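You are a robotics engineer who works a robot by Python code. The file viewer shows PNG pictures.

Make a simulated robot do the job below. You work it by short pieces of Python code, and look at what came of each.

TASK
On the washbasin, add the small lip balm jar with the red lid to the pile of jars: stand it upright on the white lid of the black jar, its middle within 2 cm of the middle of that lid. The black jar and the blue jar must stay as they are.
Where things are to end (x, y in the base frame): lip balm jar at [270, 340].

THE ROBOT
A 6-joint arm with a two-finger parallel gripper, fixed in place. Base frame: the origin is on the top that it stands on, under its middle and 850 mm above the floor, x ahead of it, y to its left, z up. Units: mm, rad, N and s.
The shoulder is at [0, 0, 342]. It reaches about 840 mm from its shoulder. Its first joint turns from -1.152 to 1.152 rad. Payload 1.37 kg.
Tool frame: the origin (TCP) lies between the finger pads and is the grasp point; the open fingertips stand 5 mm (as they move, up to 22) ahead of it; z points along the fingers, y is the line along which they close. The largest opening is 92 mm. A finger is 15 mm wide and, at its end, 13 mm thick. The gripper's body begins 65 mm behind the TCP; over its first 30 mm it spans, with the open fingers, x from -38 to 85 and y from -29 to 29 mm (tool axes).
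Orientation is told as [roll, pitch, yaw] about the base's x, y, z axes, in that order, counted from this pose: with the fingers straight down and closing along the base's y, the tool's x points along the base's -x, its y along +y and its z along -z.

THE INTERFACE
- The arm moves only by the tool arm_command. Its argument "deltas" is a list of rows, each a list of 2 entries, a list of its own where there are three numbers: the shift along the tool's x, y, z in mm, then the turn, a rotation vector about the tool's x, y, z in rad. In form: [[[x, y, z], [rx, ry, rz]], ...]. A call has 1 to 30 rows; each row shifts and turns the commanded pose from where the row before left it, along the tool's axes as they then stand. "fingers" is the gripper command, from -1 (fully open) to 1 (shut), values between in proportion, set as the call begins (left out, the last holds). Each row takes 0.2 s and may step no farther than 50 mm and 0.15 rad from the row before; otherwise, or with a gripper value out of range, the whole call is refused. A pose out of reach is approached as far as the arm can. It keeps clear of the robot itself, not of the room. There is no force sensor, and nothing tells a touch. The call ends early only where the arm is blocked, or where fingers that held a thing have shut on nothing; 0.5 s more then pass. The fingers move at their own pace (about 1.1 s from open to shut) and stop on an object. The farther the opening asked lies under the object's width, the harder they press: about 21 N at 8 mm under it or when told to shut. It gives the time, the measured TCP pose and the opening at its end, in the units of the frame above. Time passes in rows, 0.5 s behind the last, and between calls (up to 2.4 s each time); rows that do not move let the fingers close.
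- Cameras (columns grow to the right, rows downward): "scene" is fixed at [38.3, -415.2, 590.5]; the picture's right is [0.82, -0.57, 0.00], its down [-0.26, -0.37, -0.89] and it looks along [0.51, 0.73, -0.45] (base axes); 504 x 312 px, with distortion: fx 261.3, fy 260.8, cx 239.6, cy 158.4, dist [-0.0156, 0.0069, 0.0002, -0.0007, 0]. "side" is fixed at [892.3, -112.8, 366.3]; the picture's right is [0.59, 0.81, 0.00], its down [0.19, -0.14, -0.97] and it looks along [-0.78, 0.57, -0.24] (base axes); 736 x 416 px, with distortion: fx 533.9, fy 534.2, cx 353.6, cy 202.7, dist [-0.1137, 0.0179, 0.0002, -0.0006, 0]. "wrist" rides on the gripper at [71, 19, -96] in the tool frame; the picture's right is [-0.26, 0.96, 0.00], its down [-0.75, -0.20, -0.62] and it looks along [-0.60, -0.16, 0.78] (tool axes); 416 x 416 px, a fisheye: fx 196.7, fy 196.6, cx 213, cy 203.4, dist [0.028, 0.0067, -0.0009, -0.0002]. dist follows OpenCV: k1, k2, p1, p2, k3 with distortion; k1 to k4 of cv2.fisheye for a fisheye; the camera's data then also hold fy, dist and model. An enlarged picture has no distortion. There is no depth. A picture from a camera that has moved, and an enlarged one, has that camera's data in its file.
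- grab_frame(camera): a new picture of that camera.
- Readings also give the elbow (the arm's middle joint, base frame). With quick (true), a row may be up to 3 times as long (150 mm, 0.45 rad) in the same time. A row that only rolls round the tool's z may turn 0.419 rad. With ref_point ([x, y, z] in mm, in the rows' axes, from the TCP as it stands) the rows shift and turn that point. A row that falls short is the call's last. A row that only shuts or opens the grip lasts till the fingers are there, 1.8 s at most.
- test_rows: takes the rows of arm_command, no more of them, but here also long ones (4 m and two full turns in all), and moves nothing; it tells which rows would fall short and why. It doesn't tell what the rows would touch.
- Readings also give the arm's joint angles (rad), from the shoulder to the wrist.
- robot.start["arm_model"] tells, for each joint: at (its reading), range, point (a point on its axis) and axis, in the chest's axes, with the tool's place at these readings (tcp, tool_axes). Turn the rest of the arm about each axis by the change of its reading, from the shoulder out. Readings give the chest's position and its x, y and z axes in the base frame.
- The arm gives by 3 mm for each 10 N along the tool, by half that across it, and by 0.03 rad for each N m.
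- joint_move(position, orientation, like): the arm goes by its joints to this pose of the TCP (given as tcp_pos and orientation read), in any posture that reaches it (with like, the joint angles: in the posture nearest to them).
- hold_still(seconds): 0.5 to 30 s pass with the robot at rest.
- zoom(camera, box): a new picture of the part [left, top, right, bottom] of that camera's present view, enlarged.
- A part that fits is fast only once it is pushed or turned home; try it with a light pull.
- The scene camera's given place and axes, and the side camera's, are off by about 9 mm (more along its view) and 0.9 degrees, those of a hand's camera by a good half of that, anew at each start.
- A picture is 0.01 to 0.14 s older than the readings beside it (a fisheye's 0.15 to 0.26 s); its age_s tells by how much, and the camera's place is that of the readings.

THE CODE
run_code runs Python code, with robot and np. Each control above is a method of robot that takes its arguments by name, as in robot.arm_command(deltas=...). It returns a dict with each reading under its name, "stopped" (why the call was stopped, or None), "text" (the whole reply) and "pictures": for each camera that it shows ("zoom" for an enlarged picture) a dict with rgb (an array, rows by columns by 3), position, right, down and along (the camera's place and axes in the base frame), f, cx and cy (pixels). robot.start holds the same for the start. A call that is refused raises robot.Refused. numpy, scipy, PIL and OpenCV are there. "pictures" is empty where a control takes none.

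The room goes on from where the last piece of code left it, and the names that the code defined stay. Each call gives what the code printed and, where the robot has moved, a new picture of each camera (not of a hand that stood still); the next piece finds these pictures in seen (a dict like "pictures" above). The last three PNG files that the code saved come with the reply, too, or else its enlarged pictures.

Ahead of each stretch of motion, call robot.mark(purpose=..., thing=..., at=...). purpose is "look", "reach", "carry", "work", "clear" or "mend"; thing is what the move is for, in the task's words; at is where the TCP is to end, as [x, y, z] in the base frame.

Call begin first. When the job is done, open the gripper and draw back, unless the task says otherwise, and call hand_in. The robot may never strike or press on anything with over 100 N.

Request:
begin()

```text
The code runs in /workdir/runs/start0.
time: 0.0
tcp_pos: [186.8, 234.7, 377.2]
orientation: [0.001, 0.001, -0.001]
grip_width: 92.1
joint angles: [-0.899, 0.047, 0.0, 2.096, 0.0, 1.0, 0.899]
elbow: [29.6, 36.8, 700.8]
chest position: [-0.3, -0.1, 342.7]
chest axes: [[1.0, -0.0002, 0.0], [0.0002, 1.0, 0.0], [0.0, 0.0, 1.0]]
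at 0 s; pictures: scene, wrist, side
```

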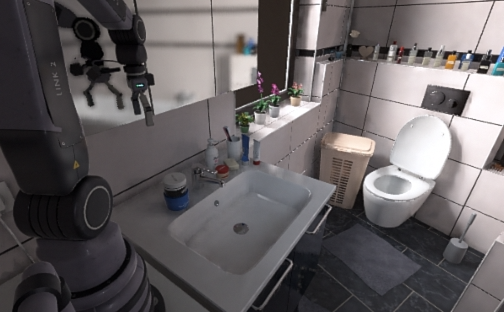

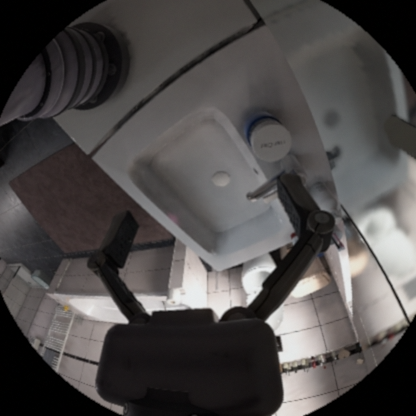

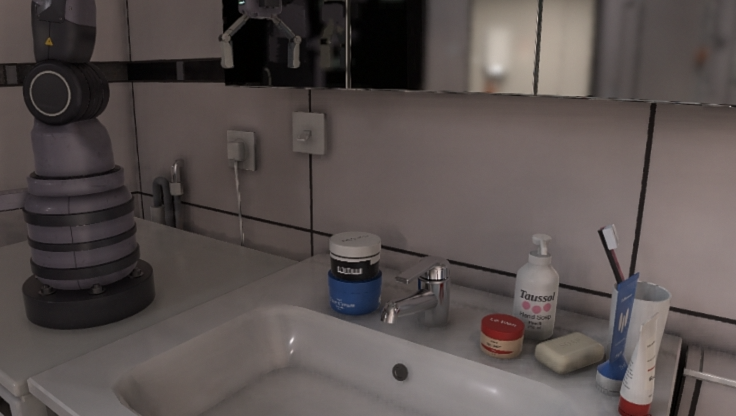

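```python
print(robot.start.keys())
for k,v in robot.start.items():
    if k not in('pictures',): print(k,v)
for c,p in robot.start['pictures'].items():
    print(c,{k:(v if k!='rgb' else v.shape) for k,v in p.items()})
z1=robot.zoom(camera='side',box=[440,220,620,400])
z2=robot.zoom(camera='side',box=[300,210,420,330])
z3=robot.zoom(camera='scene',box=[150,120,270,220])
for z in (z1,z2,z3):
    print({k:(v if k!='rgb' else v.shape) for k,v in z['pictures']['zoom'].items()})
```

```text
dict_keys(['stopped', 'text', 'time', 'tcp_pos', 'orientation', 'grip_width', 'joint angles', 'elbow', 'chest position', 'chest axes', 'pictures', 'arm_model'])
stopped None
text time: 0.0
tcp_pos: [186.8, 234.7, 377.2]
orientation: [0.001, 0.001, -0.001]
grip_width: 92.1
joint angles: [-0.899, 0.047, 0.0, 2.096, 0.0, 1.0, 0.899]
elbow: [29.6, 36.8, 700.8]
chest position: [-0.3, -0.1, 342.7]
chest axes: [[1.0, -0.0002, 0.0], [0.0002, 1.0, 0.0], [0.0, 0.0, 1.0]]
time 0.0
tcp_pos [186.8, 234.7, 377.2]
orientation [0.001, 0.001, -0.001]
grip_width 92.1
joint angles [-0.899, 0.047, 0.0, 2.096, 0.0, 1.0, 0.899]
elbow [29.6, 36.8, 700.8]
chest position [-0.3, -0.1, 342.7]
chest axes [[1.0, -0.0002, 0.0], [0.0002, 1.0, 0.0], [0.0, 0.0, 1.0]]
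arm_model {'at': [-0.89937, 0.0466, 0.0, 2.09579, 0.00017, 0.99938, 0.89919], 'range': [[-1.11701, 1.11701], [-1.46608, 2.05949], [0.0, 0.0], [0.03491, 2.56563], [-2.86234, 2.86234], [-2.00713, 2.00713], [-3.00197, 3.00197]], 'point': [[0.0, 0.0, -122.0], [0.0, 0.0, 0.0], [3.1, 3.9, 107.4], [29.3, 36.9, 356.6], [86.7, 109.1, 333.5], [186.9, 235.2, 229.9], [186.9, 235.2, 161.9]], 'axis': [[0.0, 0.0, -1.0], [-0.7829, 0.6222, 0.0], [0.0, 0.0, 0.0], [-0.7829, 0.6222, 0.0], [0.5233, 0.6585, -0.5409], [-0.7828, 0.6222, 0.0001], [-0.0001, 0.0001, -1.0]], 'slides': [False, False, False, False, False, False, False], 'tcp': [186.9, 235.2, 35.9], 'tool_axes': [[-1.0, -0.0001, 0.0001], [-0.0001, 1.0, 0.0001], [-0.0001, 0.0001, -1.0]]}
scene {'position': array([  38.3, -415.2,  590.5]), 'right': array([ 0.8234, -0.5674,  0.    ]), 'down': array([-0.258 , -0.3745, -0.8906]), 'along': array([ 0.5054,  0.7333, -0.4548]), 'f': 261.3, 'cx': 239.6, 'cy': 158.4, 'fy': 260.8, 'dist': array([-0.0156,  0.0069,  0.0002, -0.0007,  0.    ]), 'model': 'radial', 'age_s': 0.024, 'rgb': (312, 504, 3)}
wrist {'position': array([117.6, 255.9, 472.8]), 'right': array([ 0.2631,  0.9647, -0.    ]), 'down': array([ 0.7531, -0.2053,  0.625 ]), 'along': array([ 0.603 , -0.1645, -0.7806]), 'f': 196.7, 'cx': 213.0, 'cy': 203.4, 'fy': 196.6, 'dist': array([ 0.028 ,  0.0067, -0.0009, -0.0002]), 'model': 'fisheye', 'age_s': 0.204, 'rgb': (416, 416, 3)}
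side {'position': array([ 892.3, -112.8,  366.3]), 'right': array([0.5915, 0.8063, 0.    ]), 'down': array([ 0.1902, -0.1396, -0.9718]), 'along': array([-0.7836,  0.5748, -0.2359]), 'f': 533.9, 'cx': 353.6, 'cy': 202.7, 'fy': 534.2, 'dist': array([-0.1137,  0.0179,  0.0002, -0.0006,  0.    ]), 'model': 'radial', 'age_s': 0.065, 'rgb': (416, 736, 3)}
{'position': array([ 892.3, -112.8,  366.3]), 'right': array([0.5915, 0.8063, 0.    ]), 'down': array([ 0.1902, -0.1396, -0.9718]), 'along': array([-0.7836,  0.5748, -0.2359]), 'f': 1173.8, 'cx': -34.3, 'cy': -38.2, 'age_s': 0.065, 'rgb': (416, 736, 3)}
{'position': array([ 892.3, -112.8,  366.3]), 'right': array([0.5915, 0.8063, 0.    ]), 'down': array([ 0.1902, -0.1396, -0.9718]), 'along': array([-0.7836,  0.5748, -0.2359]), 'f': 1835.6, 'cx': 345.5, 'cy': -25.1, 'age_s': 0.065, 'rgb': (416, 736, 3)}
{'position': array([  38.3, -415.2,  590.5]), 'right': array([ 0.8234, -0.5674,  0.    ]), 'down': array([-0.258 , -0.3745, -0.8906]), 'along': array([ 0.5054,  0.7333, -0.4548]), 'f': 813.7, 'cx': 344.2, 'cy': 120.0, 'age_s': 0.024, 'rgb': (313, 504, 3)}
at 0 s; pictures: 002_zoom.png, 003_zoom.png, 004_zoom.png
```

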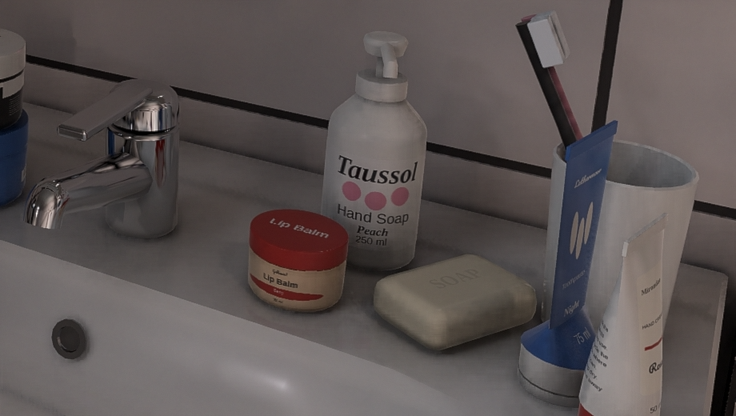

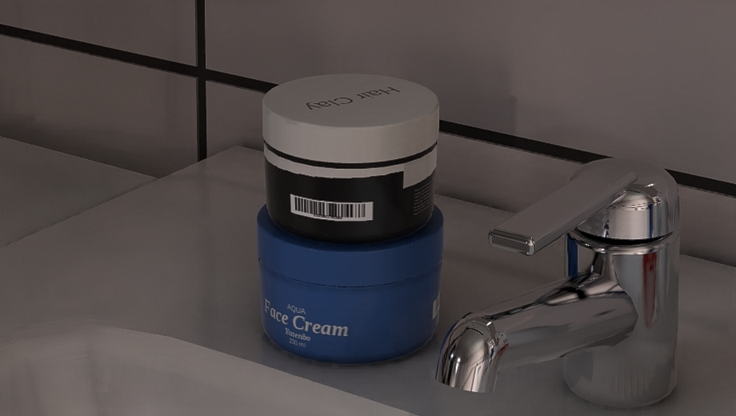

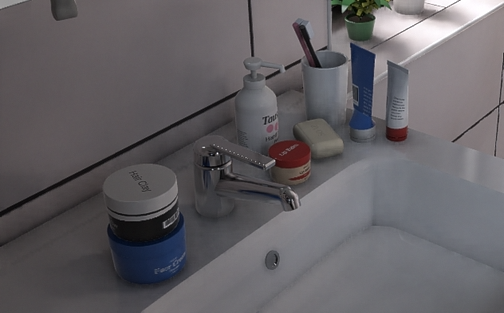

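```python
from PIL import Image
import cv2
Z={}
def zz(name,cam,box,save=True,scale=1):
    p=robot.zoom(camera=cam,box=box)['pictures']['zoom']; Z[name]=p
    if save:
        im=Image.fromarray(p['rgb'])
        if scale!=1: im=im.resize((im.width*scale,im.height*scale),Image.LANCZOS)
        im.save(name+'.png')
    print(name,p['rgb'].shape,p['f'],p['cx'],p['cy'])
    return p
zz('sd_lip','side',[460,300,560,370])
zz('sc_lip','scene',[200,155,250,186],scale=2)
zz('sc_pile','scene',[145,166,215,216],scale=2)
```

```text
sd_lip (416, 736, 3) 2996.1 -529.9 -550.2
sc_lip (313, 504, 3) 2632.0 398.8 34.0
sc_pile (313, 504, 3) 1627.2 623.7 -47.6
at 0 s; pictures: sd_lip.png, sc_lip.png, sc_pile.png
```

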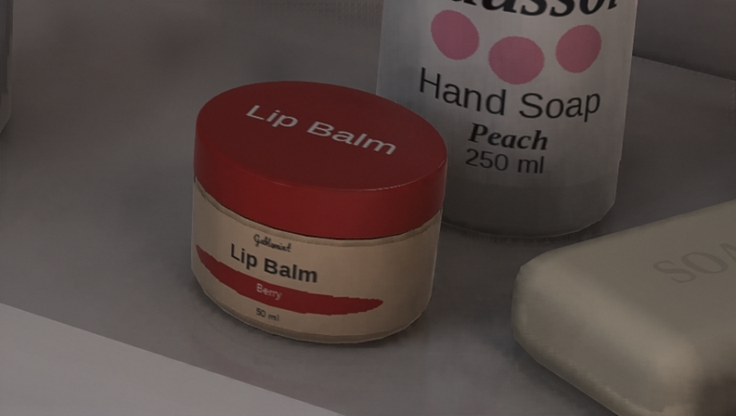

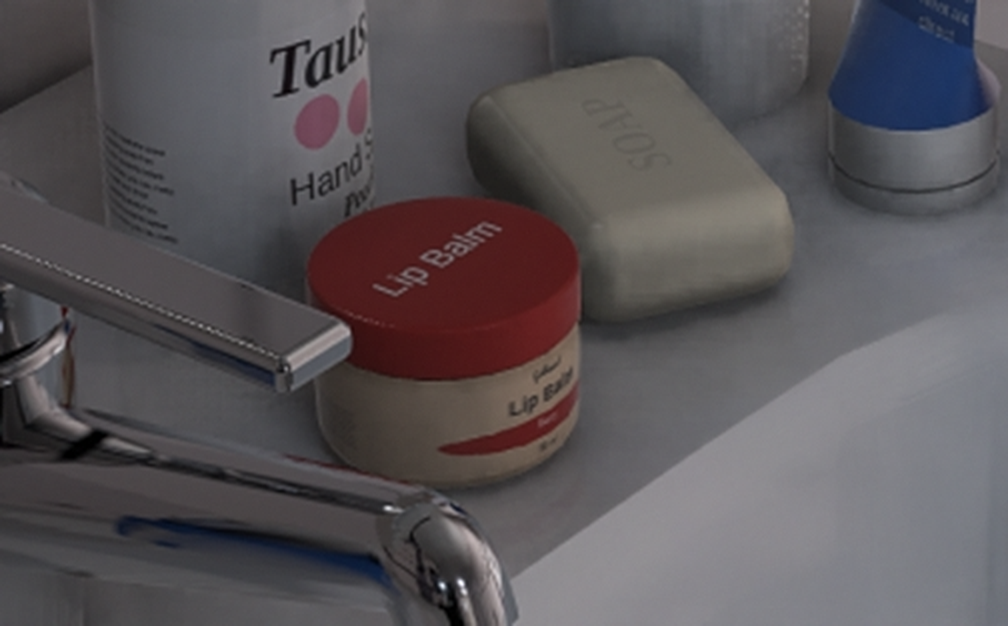

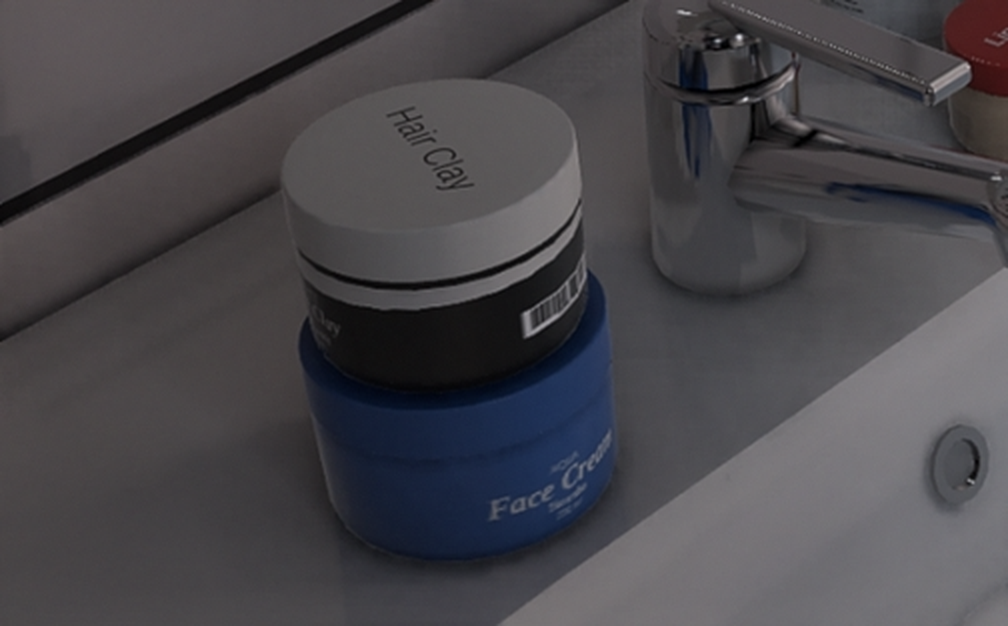

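```python
zz('sd_pile','side',[305,225,405,325])
zz('wr_pile','wrist',[235,100,305,170],scale=2)
zz('wr_far','wrist',[220,160,320,260],scale=2)
def ray(p,u,v):
    x=(u-p['cx'])/p['f']; y=(v-p['cy'])/p.get('fy',p['f'])
    if 'dist' in p:
        K=np.array([[p['f'],0,p['cx']],[0,p['fy'],p['cy']],[0,0,1]])
        pt=np.array([[[u,v]]],float)
        if p['model']=='fisheye': x,y=cv2.fisheye.undistortPoints(pt,K,np.array(p['dist']))[0,0]
        else: x,y=cv2.undistortPoints(pt,K,np.array(p['dist']))[0,0]
    d=p['right']*x+p['down']*y+p['along']
    return np.array(p['position'],float),d/np.linalg.norm(d)
def tri(*rs):
    A=np.zeros((3,3));b=np.zeros(3)
    for o,d in rs:
        M=np.eye(3)-np.outer(d,d);A+=M;b+=M@o
    X=np.linalg.solve(A,b)
    return X.round(1),[round(float(np.linalg.norm(np.cross(X-o,d))),1) for o,d in rs]
def atz(r,z):
    o,d=r; return (o+d*(z-o[2])/d[2]).round(1)
print('lip top',tri(ray(Z['sd_lip'],321,134),ray(Z['sc_lip'],444/2,264/2)))
print('pile top',tri(ray(z2['pictures']['zoom'],350.5,100),ray(Z['sc_pile'],430/2,155/2)))
```

```text
sd_pile (416, 736, 3) 2202.3 361.9 -91.9
wr_pile (416, 416, 3) 927.1 -101.1 575.6
wr_far (416, 416, 3) 717.0 -25.8 179.5
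lip top (array([512.7, 400. ,  63.7]), [1.4, 1.4])
pile top (array([285.2, 335. , 127.5]), [0.4, 0.4])
at 0 s; pictures: sd_pile.png, wr_pile.png, wr_far.png
```

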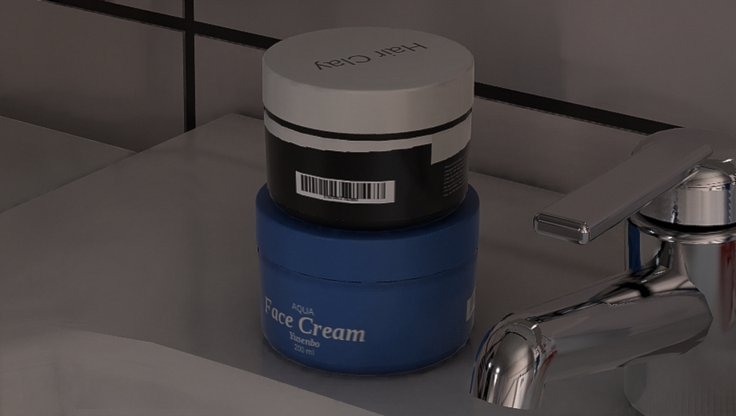

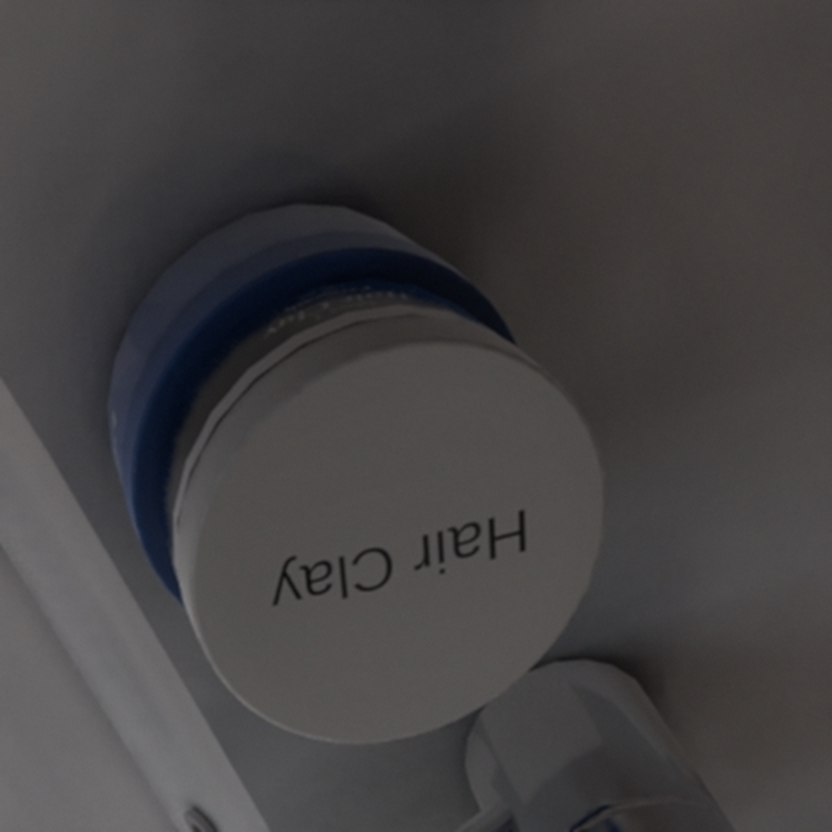

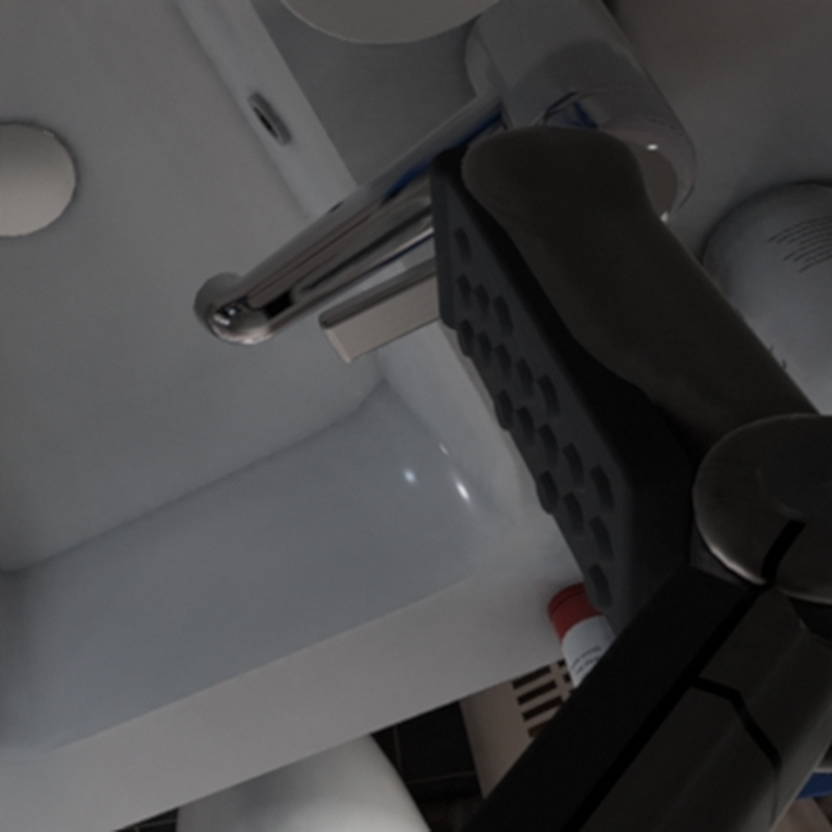

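```python
rw=ray(Z['wr_pile'],396/2,543/2)
print(tri(rw,ray(Z['sd_pile'],369,59),ray(Z['sc_pile'],430/2,155/2)))
for z in (110,120,130): print(atz(rw,z))
zz('sd_grip','side',[190,0,370,110])
zz('sc_grip','scene',[100,50,200,135],scale=2)
zz('sc_cab','scene',[70,0,330,200],scale=2)
```

```text
(array([280.7, 334.9, 125.1]), [7.4, 3.5, 4.9])
[279.9 334.7 110. ]
[275.4 332.5 120. ]
[270.9 330.4 130. ]
sd_grip (416, 736, 3) 1927.0 641.1 751.6
sc_grip (313, 504, 3) 952.8 579.8 398.2
sc_cab (313, 504, 3) 404.8 313.5 247.6
at 0 s; pictures: sd_grip.png, sc_grip.png, sc_cab.png
```

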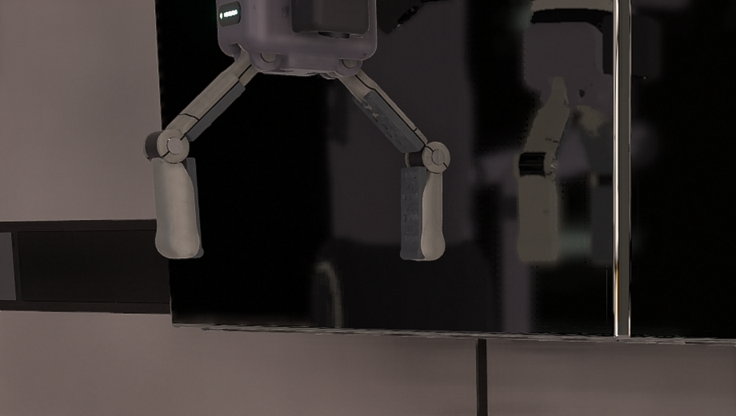

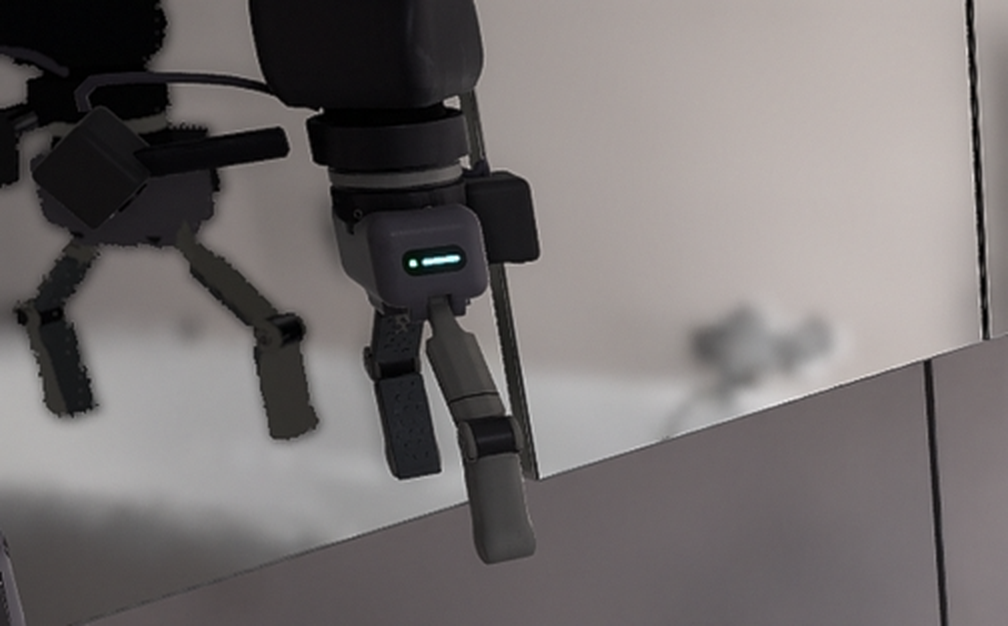

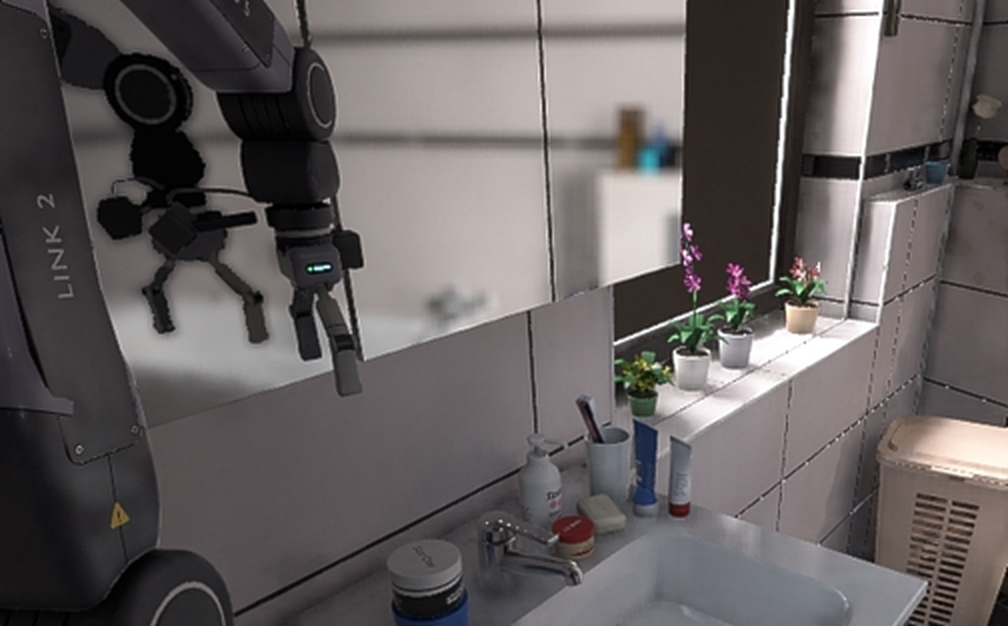

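```python
S=robot.start['pictures']
g1=tri(ray(Z['sc_grip'],538/2,480/2),ray(Z['sd_grip'],623,336));print('gap1',g1)
g2=tri(ray(Z['sc_grip'],988/2,339/2),ray(S['side'],535,95));print('gap2',g2)
print('finger -y',tri(ray(Z['sc_grip'],507/2,556/2),ray(Z['sd_grip'],181,258)))
print('finger +y',tri(ray(Z['sc_grip'],416/2,473/2),ray(Z['sd_grip'],423,260)))
zz('sd_soap','side',[480,215,700,416],scale=2)
zz('sc_soap','scene',[190,122,275,185],scale=2)
zz('sd_cab','side',[450,40,736,200],scale=2)
```

```text
gap1 (array([255.3, 346.6, 349. ]), [3.0, 3.0])
gap2 (array([514.4, 429.9, 350.6]), [6.8, 6.8])
finger -y (array([196.2, 186.7, 377.3]), [1.7, 1.7])
finger +y (array([195.9, 290.1, 377.8]), [2.3, 2.3])
sd_soap (416, 736, 3) 1026.0 -70.2 -23.9
sc_soap (313, 504, 3) 1291.3 286.9 180.5
sd_cab (416, 736, 3) 1244.8 -225.7 415.5
at 0 s; pictures: sd_soap.png, sc_soap.png, sd_cab.png
```

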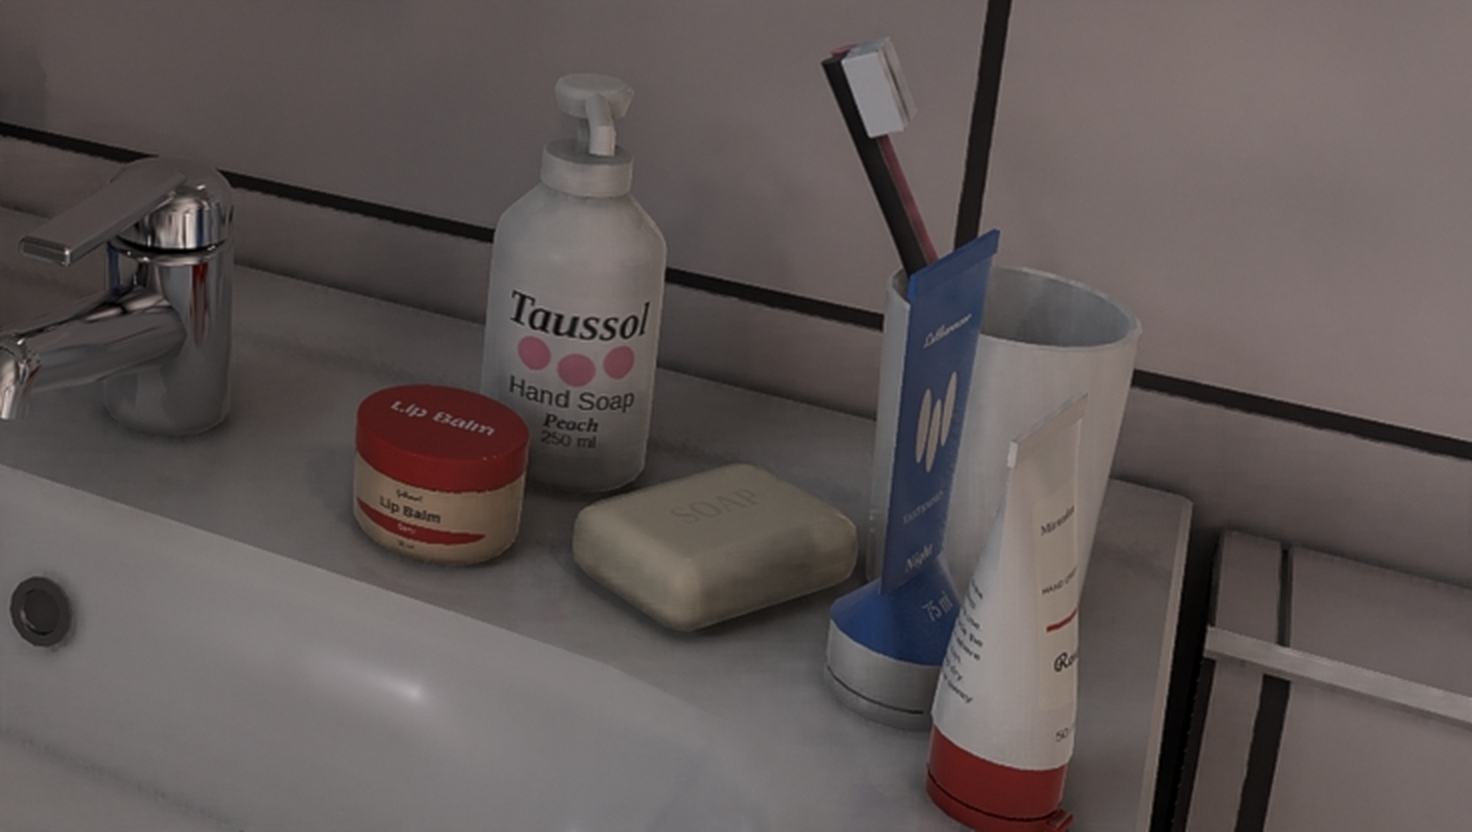

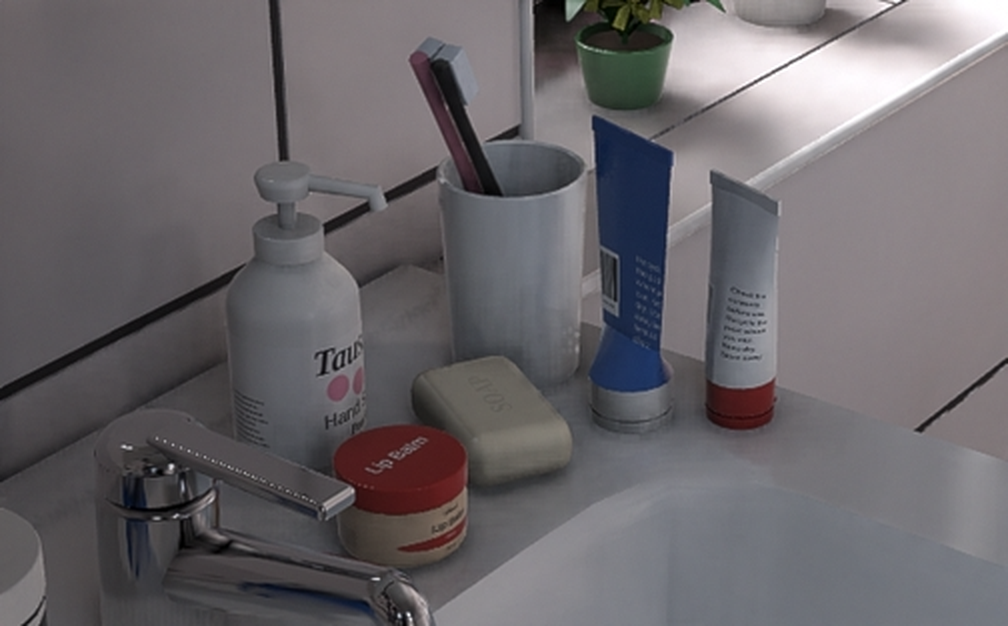

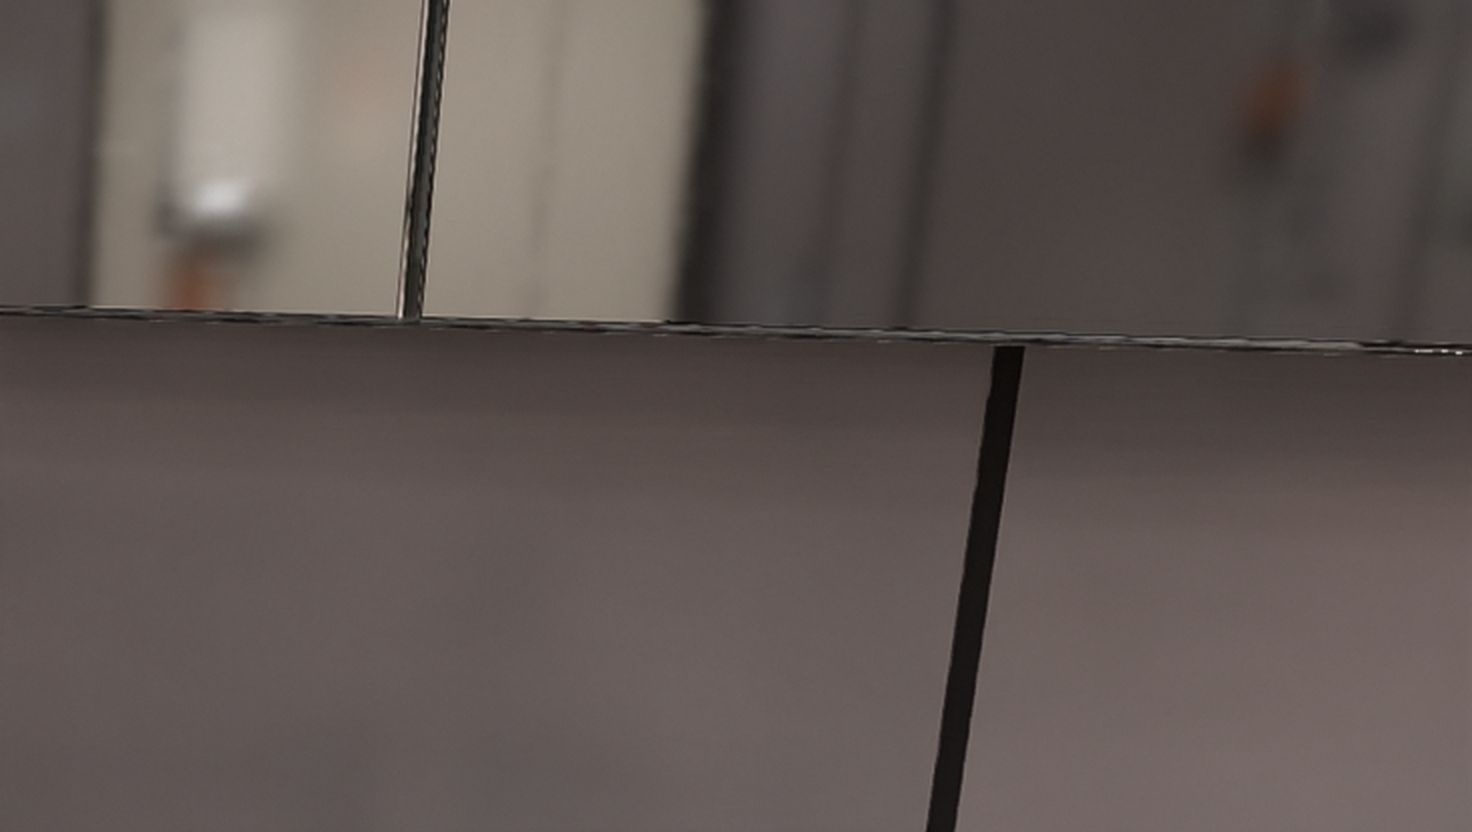

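```python
a,b=Z['sd_soap'],Z['sc_soap']
P={}
pairs={'pumptop':((594,86),(282,171)),'nozzle':((602,153),(378,208)),'lever_l':((22,247),(322,511)),'lever_r':((68,254),(353,492)),
'tube_l':((911,277),(672,152)),'tube_r':((998,231),(593,116)),'cream_l':((1012,440),(780,203)),'cream_r':((1086,393),(711,170)),
'soapc':((716,506),(490,393)),'brush':((826,62),(436,60)),'liptop':((443,422),(401,457))}
obs=[]
for k,(u,v) in pairs.items():
    X=tri(ray(a,u[0]/2,u[1]/2),ray(b,v[0]/2,v[1]/2));P[k]=X[0];print(k,X)
print('gap2',tri(ray(Z['sc_grip'],988/2,339/2),ray(Z['sd_cab'],411/2,319/2)))
zz('sd_base','side',[0,40,220,340],scale=2)
zz('wr_base','wrist',[40,10,180,150],scale=2)
zz('sc_basin','scene',[120,160,345,312],scale=2)
```

```text
pumptop (array([506.3, 478.9, 163.7]), [4.4, 4.4])
nozzle (array([532.8, 445.5, 153.3]), [3.4, 3.4])
lever_l (array([420.6, 299.1, 117.5]), [1.0, 1.0])
lever_r (array([436.4, 304.4, 118.4]), [0.4, 0.4])
tube_l (array([653.5, 402.1, 163.6]), [4.8, 4.8])
tube_r (array([650. , 456.1, 163. ]), [5.0, 5.0])
cream_l (array([693.2, 376.8, 140.4]), [3.6, 3.6])
cream_r (array([690.6, 422.3, 139.6]), [4.6, 4.6])
soapc (array([584.8, 442.2,  52.8]), [2.6, 2.6])
brush (array([584.4, 480.4, 193.4]), [7.1, 7.1])
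liptop (array([513.1, 400. ,  63.6]), [1.5, 1.5])
gap2 (array([514.5, 429.9, 350.7]), [6.7, 6.7])
sd_base (416, 736, 3) 696.6 547.1 225.9
wr_base (416, 416, 3) 211.0 452.3 452.3
sc_basin (313, 504, 3) 532.8 266.3 -3.4
at 0 s; pictures: sd_base.png, wr_base.png, sc_basin.png
```

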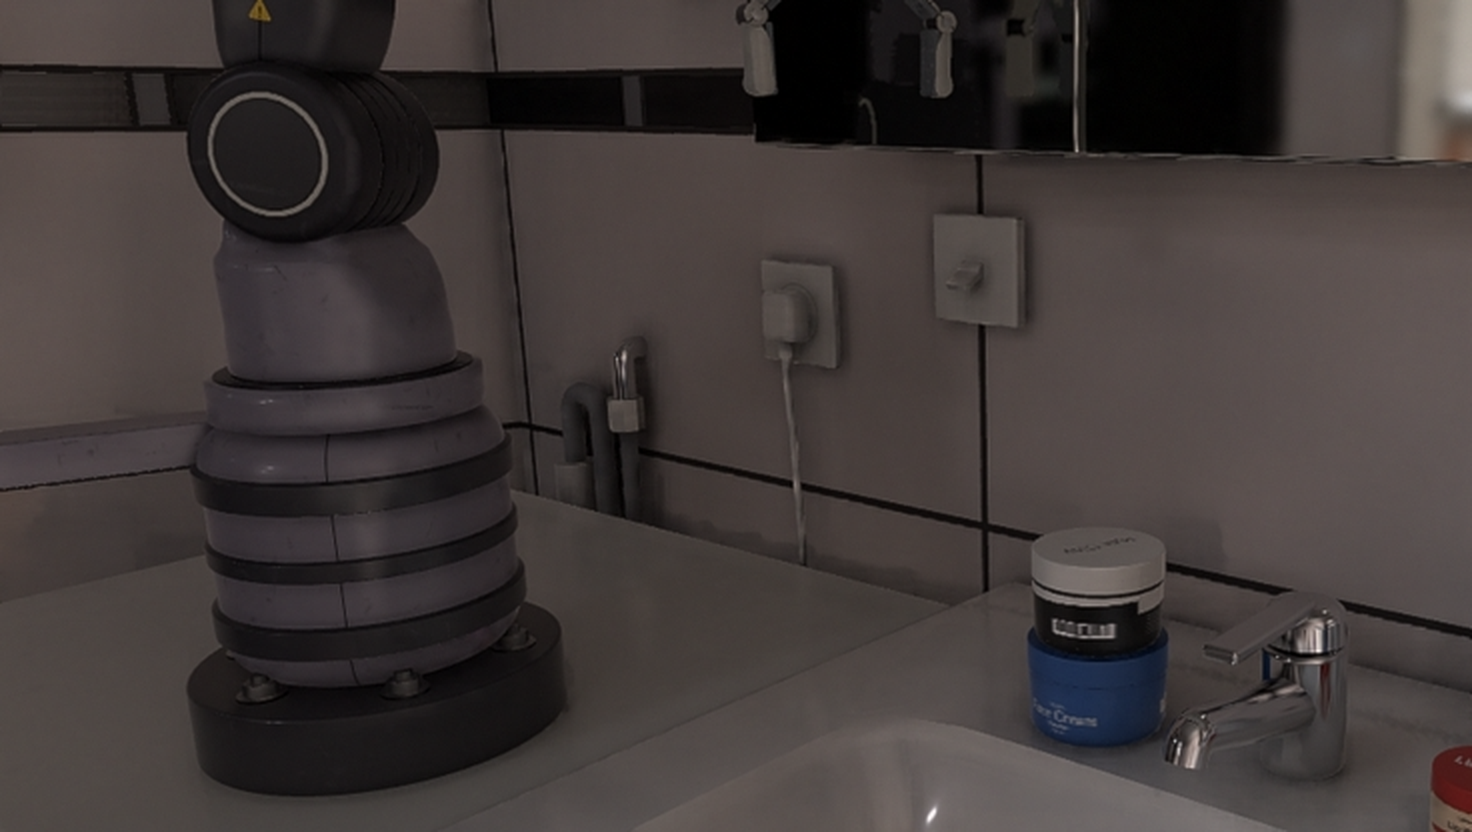

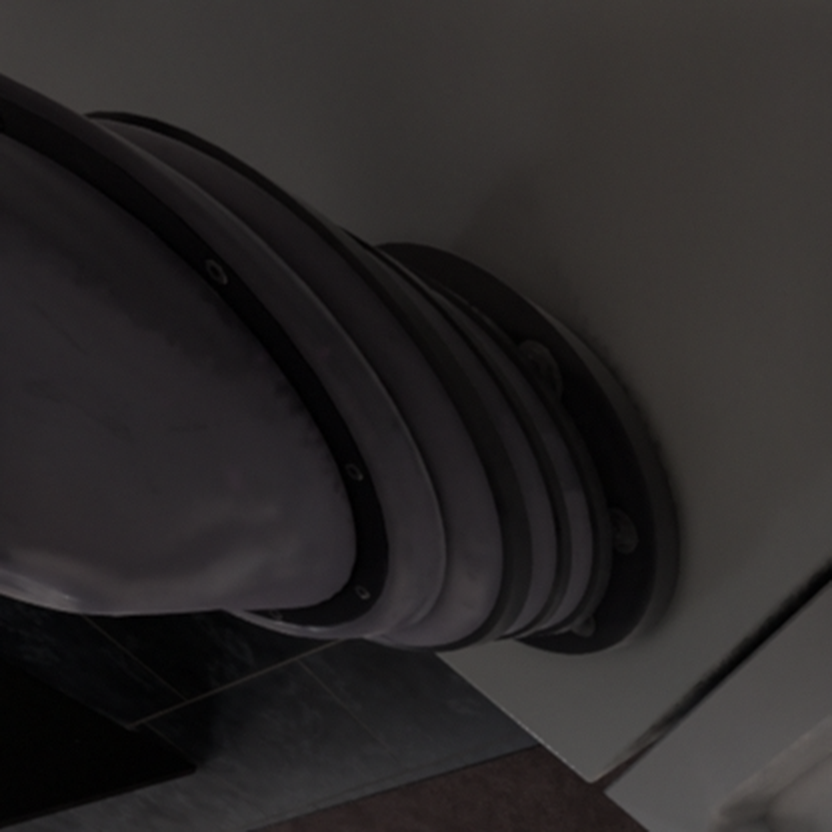

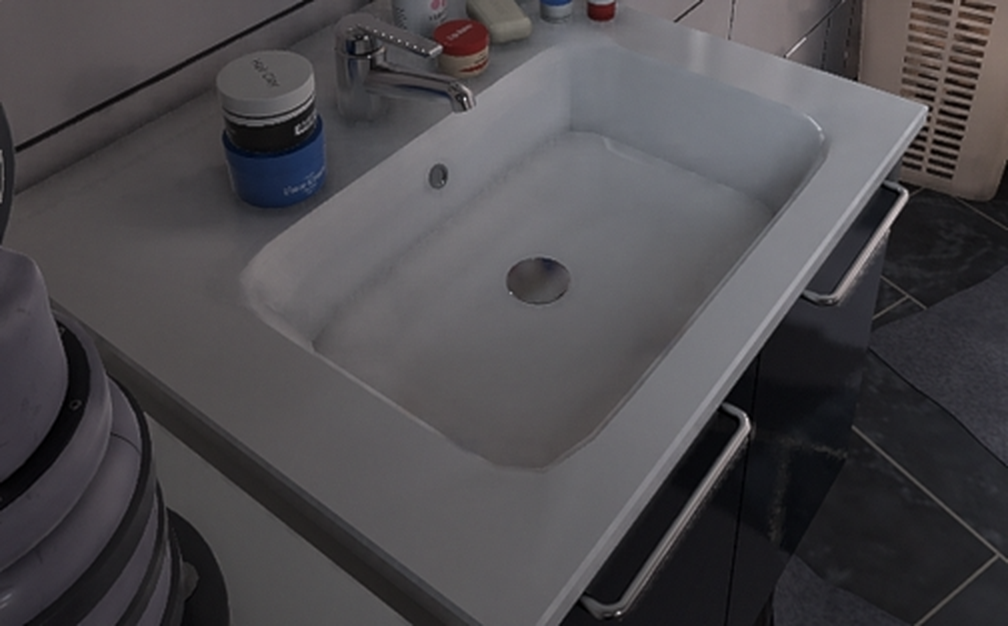

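```python
zz('sc_sh','scene',[50,170,140,240],scale=2)
zz('wr_mid','wrist',[190,140,300,250],scale=2)
zz('sc_wr','scene',[70,0,190,100],scale=2)
```

```text
sc_sh (313, 504, 3) 1156.5 894.3 -51.5
wr_mid (416, 416, 3) 679.0 83.7 241.2
sc_wr (313, 504, 3) 806.2 591.9 493.3
at 0 s; pictures: sc_sh.png, wr_mid.png, sc_wr.png
```

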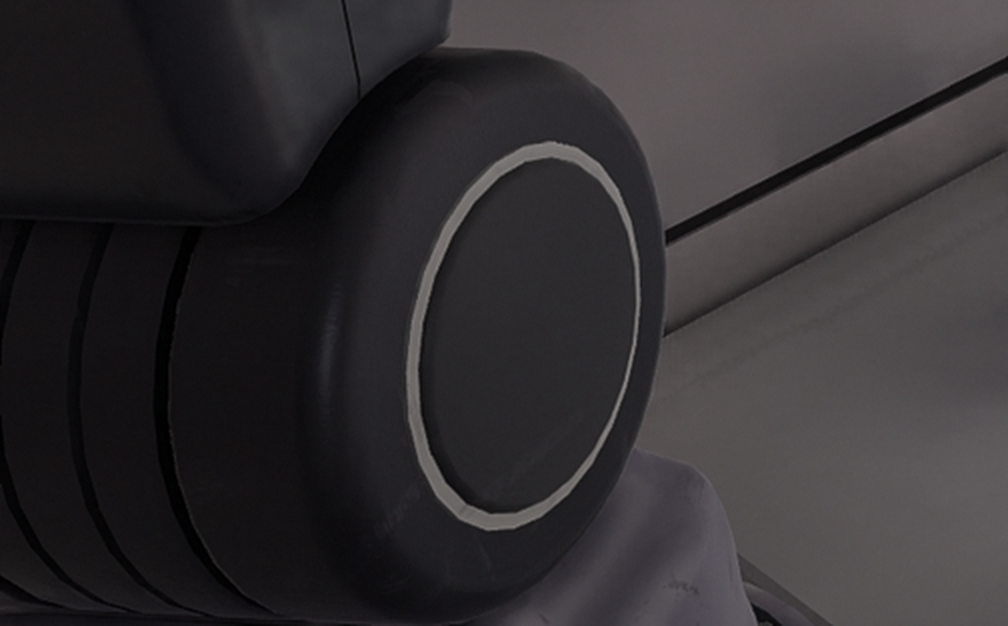

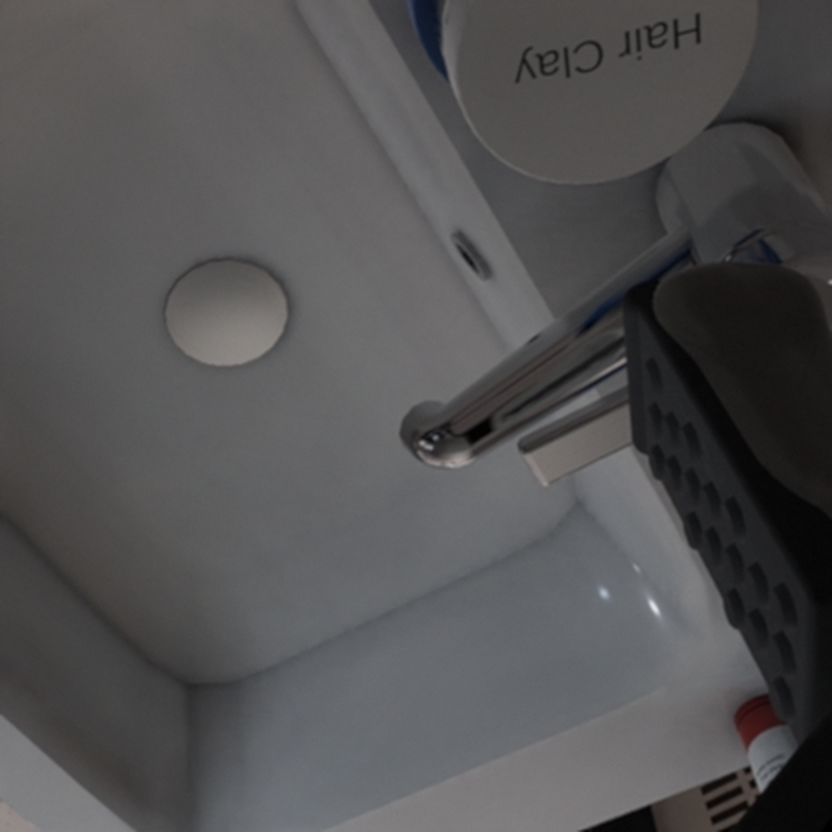

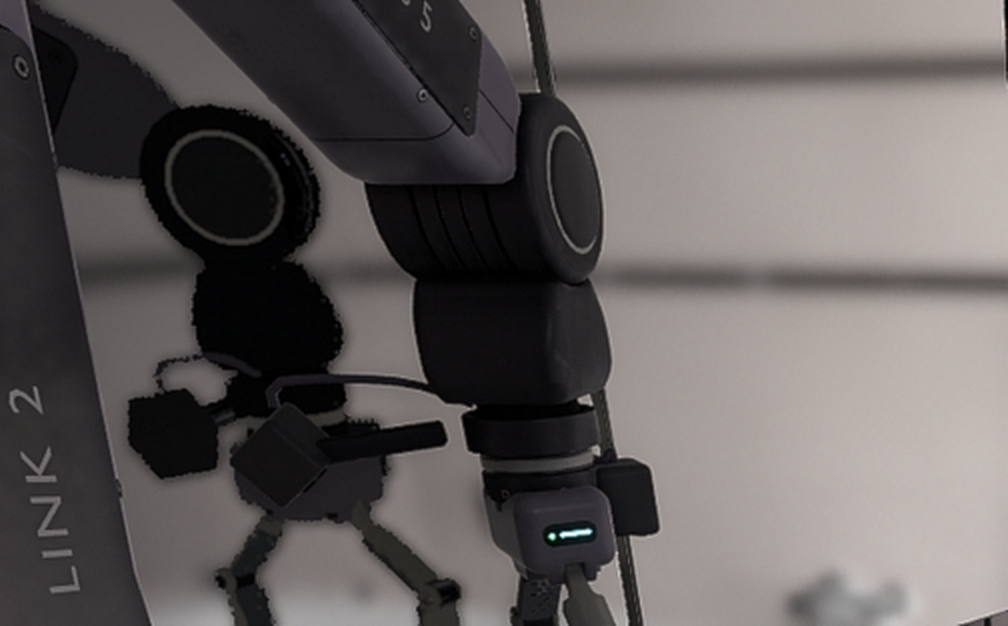

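```python
from scipy.optimize import least_squares
from scipy.spatial.transform import Rotation as Rot
Z['z2']=z2['pictures']['zoom']
OB=[] # (point, cam, pic, u, v, sigma rad)
def ob(pt,name,u,v,s=2,sig=1.0):
    cam={'sd':'side','sc':'scene','wr':'wrist','z2':'side'}[name[:2]]
    OB.append((pt,cam,name,u/s,v/s,sig*0.001))
for k,(u,v) in pairs.items():
    sg=2.5 if k in('brush','soapc') else 1.2
    if k!='liptop': ob(k,'sd_soap',*u,sig=sg);ob(k,'sc_soap',*v,sig=sg)
ob('liptop','sd_lip',321,134,1);ob('liptop','sc_lip',444,264)
ob('pile','sd_pile',369,59,1);ob('pile','sc_pile',430,155);ob('pile','wr_pile',394,548,sig=2)
ob('gap1','sc_grip',538,480);ob('gap1','sd_grip',623,336,1)
ob('gap2','sc_grip',988,339);ob('gap2','sd_cab',411,319)
ob('fm','sc_grip',507,556,sig=2);ob('fm','sd_grip',181,258,1)
ob('fp','sc_grip',416,473,sig=2);ob('fp','sd_grip',423,260,1)
ob('sh','sc_sh',528,332,sig=2);ob('sh','sd_base',267,153)
ob('wj','sc_wr',574,189,sig=1.5)
ob('lever_l','wr_mid',523,452,sig=3);ob('lever_r','wr_mid',546,486,sig=3)
ob('over','wr_mid',472,255,sig=3);ob('over','sc_basin',438,176,sig=1.5);ob('over','sd_soap',41,611)
ob('drain','wr_mid',227,312,sig=3);ob('drain','sc_basin',538,281,sig=3)
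ax2=np.array([0.7829,-0.6222,0])
def camaxes(p,cp):
    A=np.array([p['right'],p['down'],p['along']],float).T
    return np.array(p['position'],float)+A@cp[:3], A@Rot.from_rotvec(cp[3:]).as_matrix()
def proj(p,cp,X):
    o,A=camaxes(p,cp);q=(np.asarray(X)-o)@A
    return np.stack([p['cx']+p['f']*q[...,0]/q[...,2],p['cy']+p['f']*q[...,1]/q[...,2]],-1)
cams=['scene','side','wrist']
def bundle(extra=None):
    names=sorted({o[0] for o in OB})
    X0=[]
    for n in names:
        rs=[ray(Z[o[2]],o[3],o[4]) for o in OB if o[0]==n]
        X0.append(tri(*rs)[0] if len(rs)>1 else rs[0][0]+650*rs[0][1])
    def un(x): return {c:x[6*i:6*i+6] for i,c in enumerate(cams)},{n:x[18+3*i:21+3*i] for i,n in enumerate(names)}
    def res(x):
        C,X=un(x);r=[]
        for pt,cam,nm,u,v,sg in OB:
            p=Z[nm];o,A=camaxes(p,C[cam]);q=(X[pt]-o)@A;q/=np.linalg.norm(q)
            d=np.array([(u-p['cx'])/p['f'],(v-p['cy'])/p['f'],1]);d/=np.linalg.norm(d)
            r+=list((q-d)/sg)
        for c,k in zip(cams,(1,1,.55)):
            r+=list(C[c]/(k*np.array([5,5,8,.009,.009,.009])))
        r+=list((X['fm']-[186.8,234.7-52,372.2])/1.5)+list((X['fp']-[186.8,234.7+52,372.2])/1.5)
        r+=list(np.cross(X['sh']-[0,0,342],ax2)/1.5)+list(np.cross(X['wj']-[186.8,234.9,571.5],ax2)/1.5)
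        r.append((X['gap1'][2]-X['gap2'][2])/0.7)
        r+=list((X['pile'][:2]-[270,340])/6)
        if extra: r+=extra(C,X)
        return np.array(r)
    s=least_squares(res,np.r_[np.zeros(18),np.ravel(X0)],x_scale='jac')
    C,X=un(s.x);sd=np.sqrt(np.diag(np.linalg.inv(s.jac.T@s.jac)));_,SD=un(sd)
    print('cost',s.cost,len(s.fun)-len(s.x))
    for c in cams: print(c,C[c][:3].round(1),np.degrees(C[c][3:]).round(2))
    for n in names: print(n,X[n].round(1),SD[n].round(1))
    for i,o in enumerate(OB):
        e=np.linalg.norm(s.fun[3*i:3*i+3])
        if e>2: print('big',o,e)
    return C,X
C,X=bundle()
def cray(name,u,v,s=2):
    cam={'sd':'side','sc':'scene','wr':'wrist','z2':'side'}[name[:2]];p=Z[name]
    o,A=camaxes(p,C[cam]);d=A@np.array([(u/s-p['cx'])/p['f'],(v/s-p['cy'])/p['f'],1]);return o,d/np.linalg.norm(d)
```

```text
cost 12.01284282305943 84
scene [-4.6  0.4 10.1] [-0.62 -0.46 -0.11]
side [-2.  -1.7 -7.6] [-0.44 -0.22 -0.32]
wrist [ 3.5 -3.   2.7] [0.37 0.19 0.05]
brush [575.4 492.7 181.2] [3.2 4.4 2.8]
cream_l [686.8 392.9 126.5] [3.  3.2 2.6]
cream_r [684.2 439.  125.4] [3.1 3.5 2.7]
drain [453.8 199.8 -93.1] [3.9 2.9 5.4]
fm [187.1 182.1 372.7] [1.2 1.1 0.9]
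fp [187.  286.6 372.5] [1.2 1.2 1. ]
gap1 [245.6 345.1 343.1] [1.6 1.7 1.3]
gap2 [504.5 436.4 343.2] [2.4 2.5 1.5]
lever_l [410.3 303.4 108. ] [2.1 1.9 2. ]
lever_r [426.2 309.3 108.9] [2.1 1.9 2. ]
liptop [503.1 410.3  50.5] [2.5 2.6 2.6]
nozzle [523.1 456.2 141.9] [2.6 2.9 2.4]
over [416. 311. -29.] [2.3 2.2 2.7]
pile [274.  337.4 118.4] [1.8 1.7 1.9]
pumptop [496.3 489.  152.4] [2.6 3.  2.4]
sh [ 37.8 -30.8 341.9] [1.7 1.6 1.1]
soapc [576.4 456.1  37.6] [3.3 4.4 3.6]
tube_l [645.8 416.4 150.8] [2.9 3.1 2.4]
tube_r [642.4 471.3 150.1] [3.  3.5 2.5]
wj [210.4 216.1 571.5] [1.6 2.  1.2]
at 0 s; pictures: none, as the robot has not moved
```

```python
def circ(c,r,n=90):
    t=np.linspace(0,2*np.pi,n);return np.array(c)+np.c_[r*np.cos(t),r*np.sin(t),0*t]
def fitcirc(name,pts,s,c=None,z=None):
    # horizontal circle: given z -> centre,r ; given xy centre -> z,r
    rs=[cray(name,u,v,s) for u,v in pts]
    def at(zz_): return np.array([o+d*(zz_-o[2])/d[2] for o,d in rs])[:,:2]
    if z is not None:
        Q=at(z);f=least_squares(lambda x:np.linalg.norm(Q-x[:2],axis=1)-x[2],[*Q.mean(0),25]);return f.x.round(1),f.fun.round(1)
    f=least_squares(lambda x:np.linalg.norm(at(x[0])-c[:2],axis=1)-x[1],[20,25]);return f.x.round(1),f.fun.round(1)
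t=fitcirc('sd_lip',[(197,117),(215,95),(280,81),(350,88),(410,110),(447,153),(425,179),(360,190),(290,181),(225,155)],1,z=50.5);print(t)
print('lid low',fitcirc('sd_lip',[(195,178),(230,209),(290,232),(350,239),(405,232),(440,208)],1,c=t[0]))
print('bottom',fitcirc('sd_lip',[(200,288),(235,320),(285,338),(340,344),(390,336),(422,315)],1,c=t[0]))
t2=fitcirc('sd_pile',[(263,57),(290,37),(365,27),(440,37),(474,62),(440,84),(370,91),(295,81)],1,z=118.4);print(t2)
print('blue bottom',fitcirc('sd_pile',[(265,338),(290,361),(330,372),(370,375),(420,369),(455,354)],1,c=t2[0]))
print('bottle bottom',fitcirc('sd_lip',[(447,222),(480,233),(530,238),(575,232),(605,215)],1,c=X['pumptop']))
for nm,uv in {'soap near-left':(578,575),'soap near':(690,632),'soap right':(856,570)}.items(): print(nm,atz(cray('sd_soap',*uv),17))
for nm,uv in {'soap l':(470,482),'soap r':(568,462),'soap far':(413,400)}.items(): print(nm,atz(cray('sc_soap',*uv),20))
print('tap',tri(cray('sd_soap',180,160),cray('sc_soap',150,418)))
print('spout',tri(cray('sd_pile',508,398,1),cray('sc_basin',463,106)))
def overlay(name,curves,s=2,out=None):
    cam={'sd':'side','sc':'scene','wr':'wrist','z2':'side'}[name[:2]];p=Z[name]
    im=cv2.resize(np.clip(p['rgb']*1.6,0,255).astype(np.uint8),None,fx=s,fy=s,interpolation=cv2.INTER_CUBIC)
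    for c in curves:
        q=proj(p,C[cam],c)*s;cv2.polylines(im,[(q*16).astype(np.int32)],False,(0,255,0),1,cv2.LINE_AA,4)
    Image.fromarray(im).save(out or 'ov_'+name+'.png')
L=X['liptop']
overlay('sd_lip',[circ(L,26.5),circ(L-[0,0,36],26)])
overlay('sc_lip',[circ(L,26.5),circ(L-[0,0,36],26)])
```

```text
(array([502.5, 411.1,  27.2]), array([ 0.6,  0.4, -0.3, -0.4, -0.3,  0.5,  0.6, -0.2, -0.7, -0.2]))
lid low (array([-12.6,  84.7]), array([ 13.7,  -3.1, -13.4, -12.1,  -1.4,  16.4]))
bottom (array([11.7, 25.8]), array([-0.1,  0.4,  0.2, -0.2, -0.4,  0.1]))
(array([271.5, 339.6,  38.5]), array([ 0.5,  0.4, -0.1, -0.9,  0.5,  0.7, -0.6, -0.6]))
blue bottom (array([10.1, 39.5]), array([-0. ,  0.5, -0. , -0.1, -0.1, -0.3]))
bottle bottom (array([11.7, 27.7]), array([-0.8,  0.4,  0.4,  0. ,  0. ]))
soap near-left [555.7 415.5  17. ]
soap near [595.5 415.4  17. ]
soap right [606.2 491.2  17. ]
soap l [543.  420.1  20. ]
soap r [587.7 410.5  20. ]
soap far [560.9 497.8  20. ]
tap (array([387.6, 398. , 111. ]), [0.8, 0.8])
spout (array([427.5, 278.5,  62.7]), [0.1, 0.1])
at 0 s; pictures: ov_sd_lip.png, ov_sc_lip.png
```

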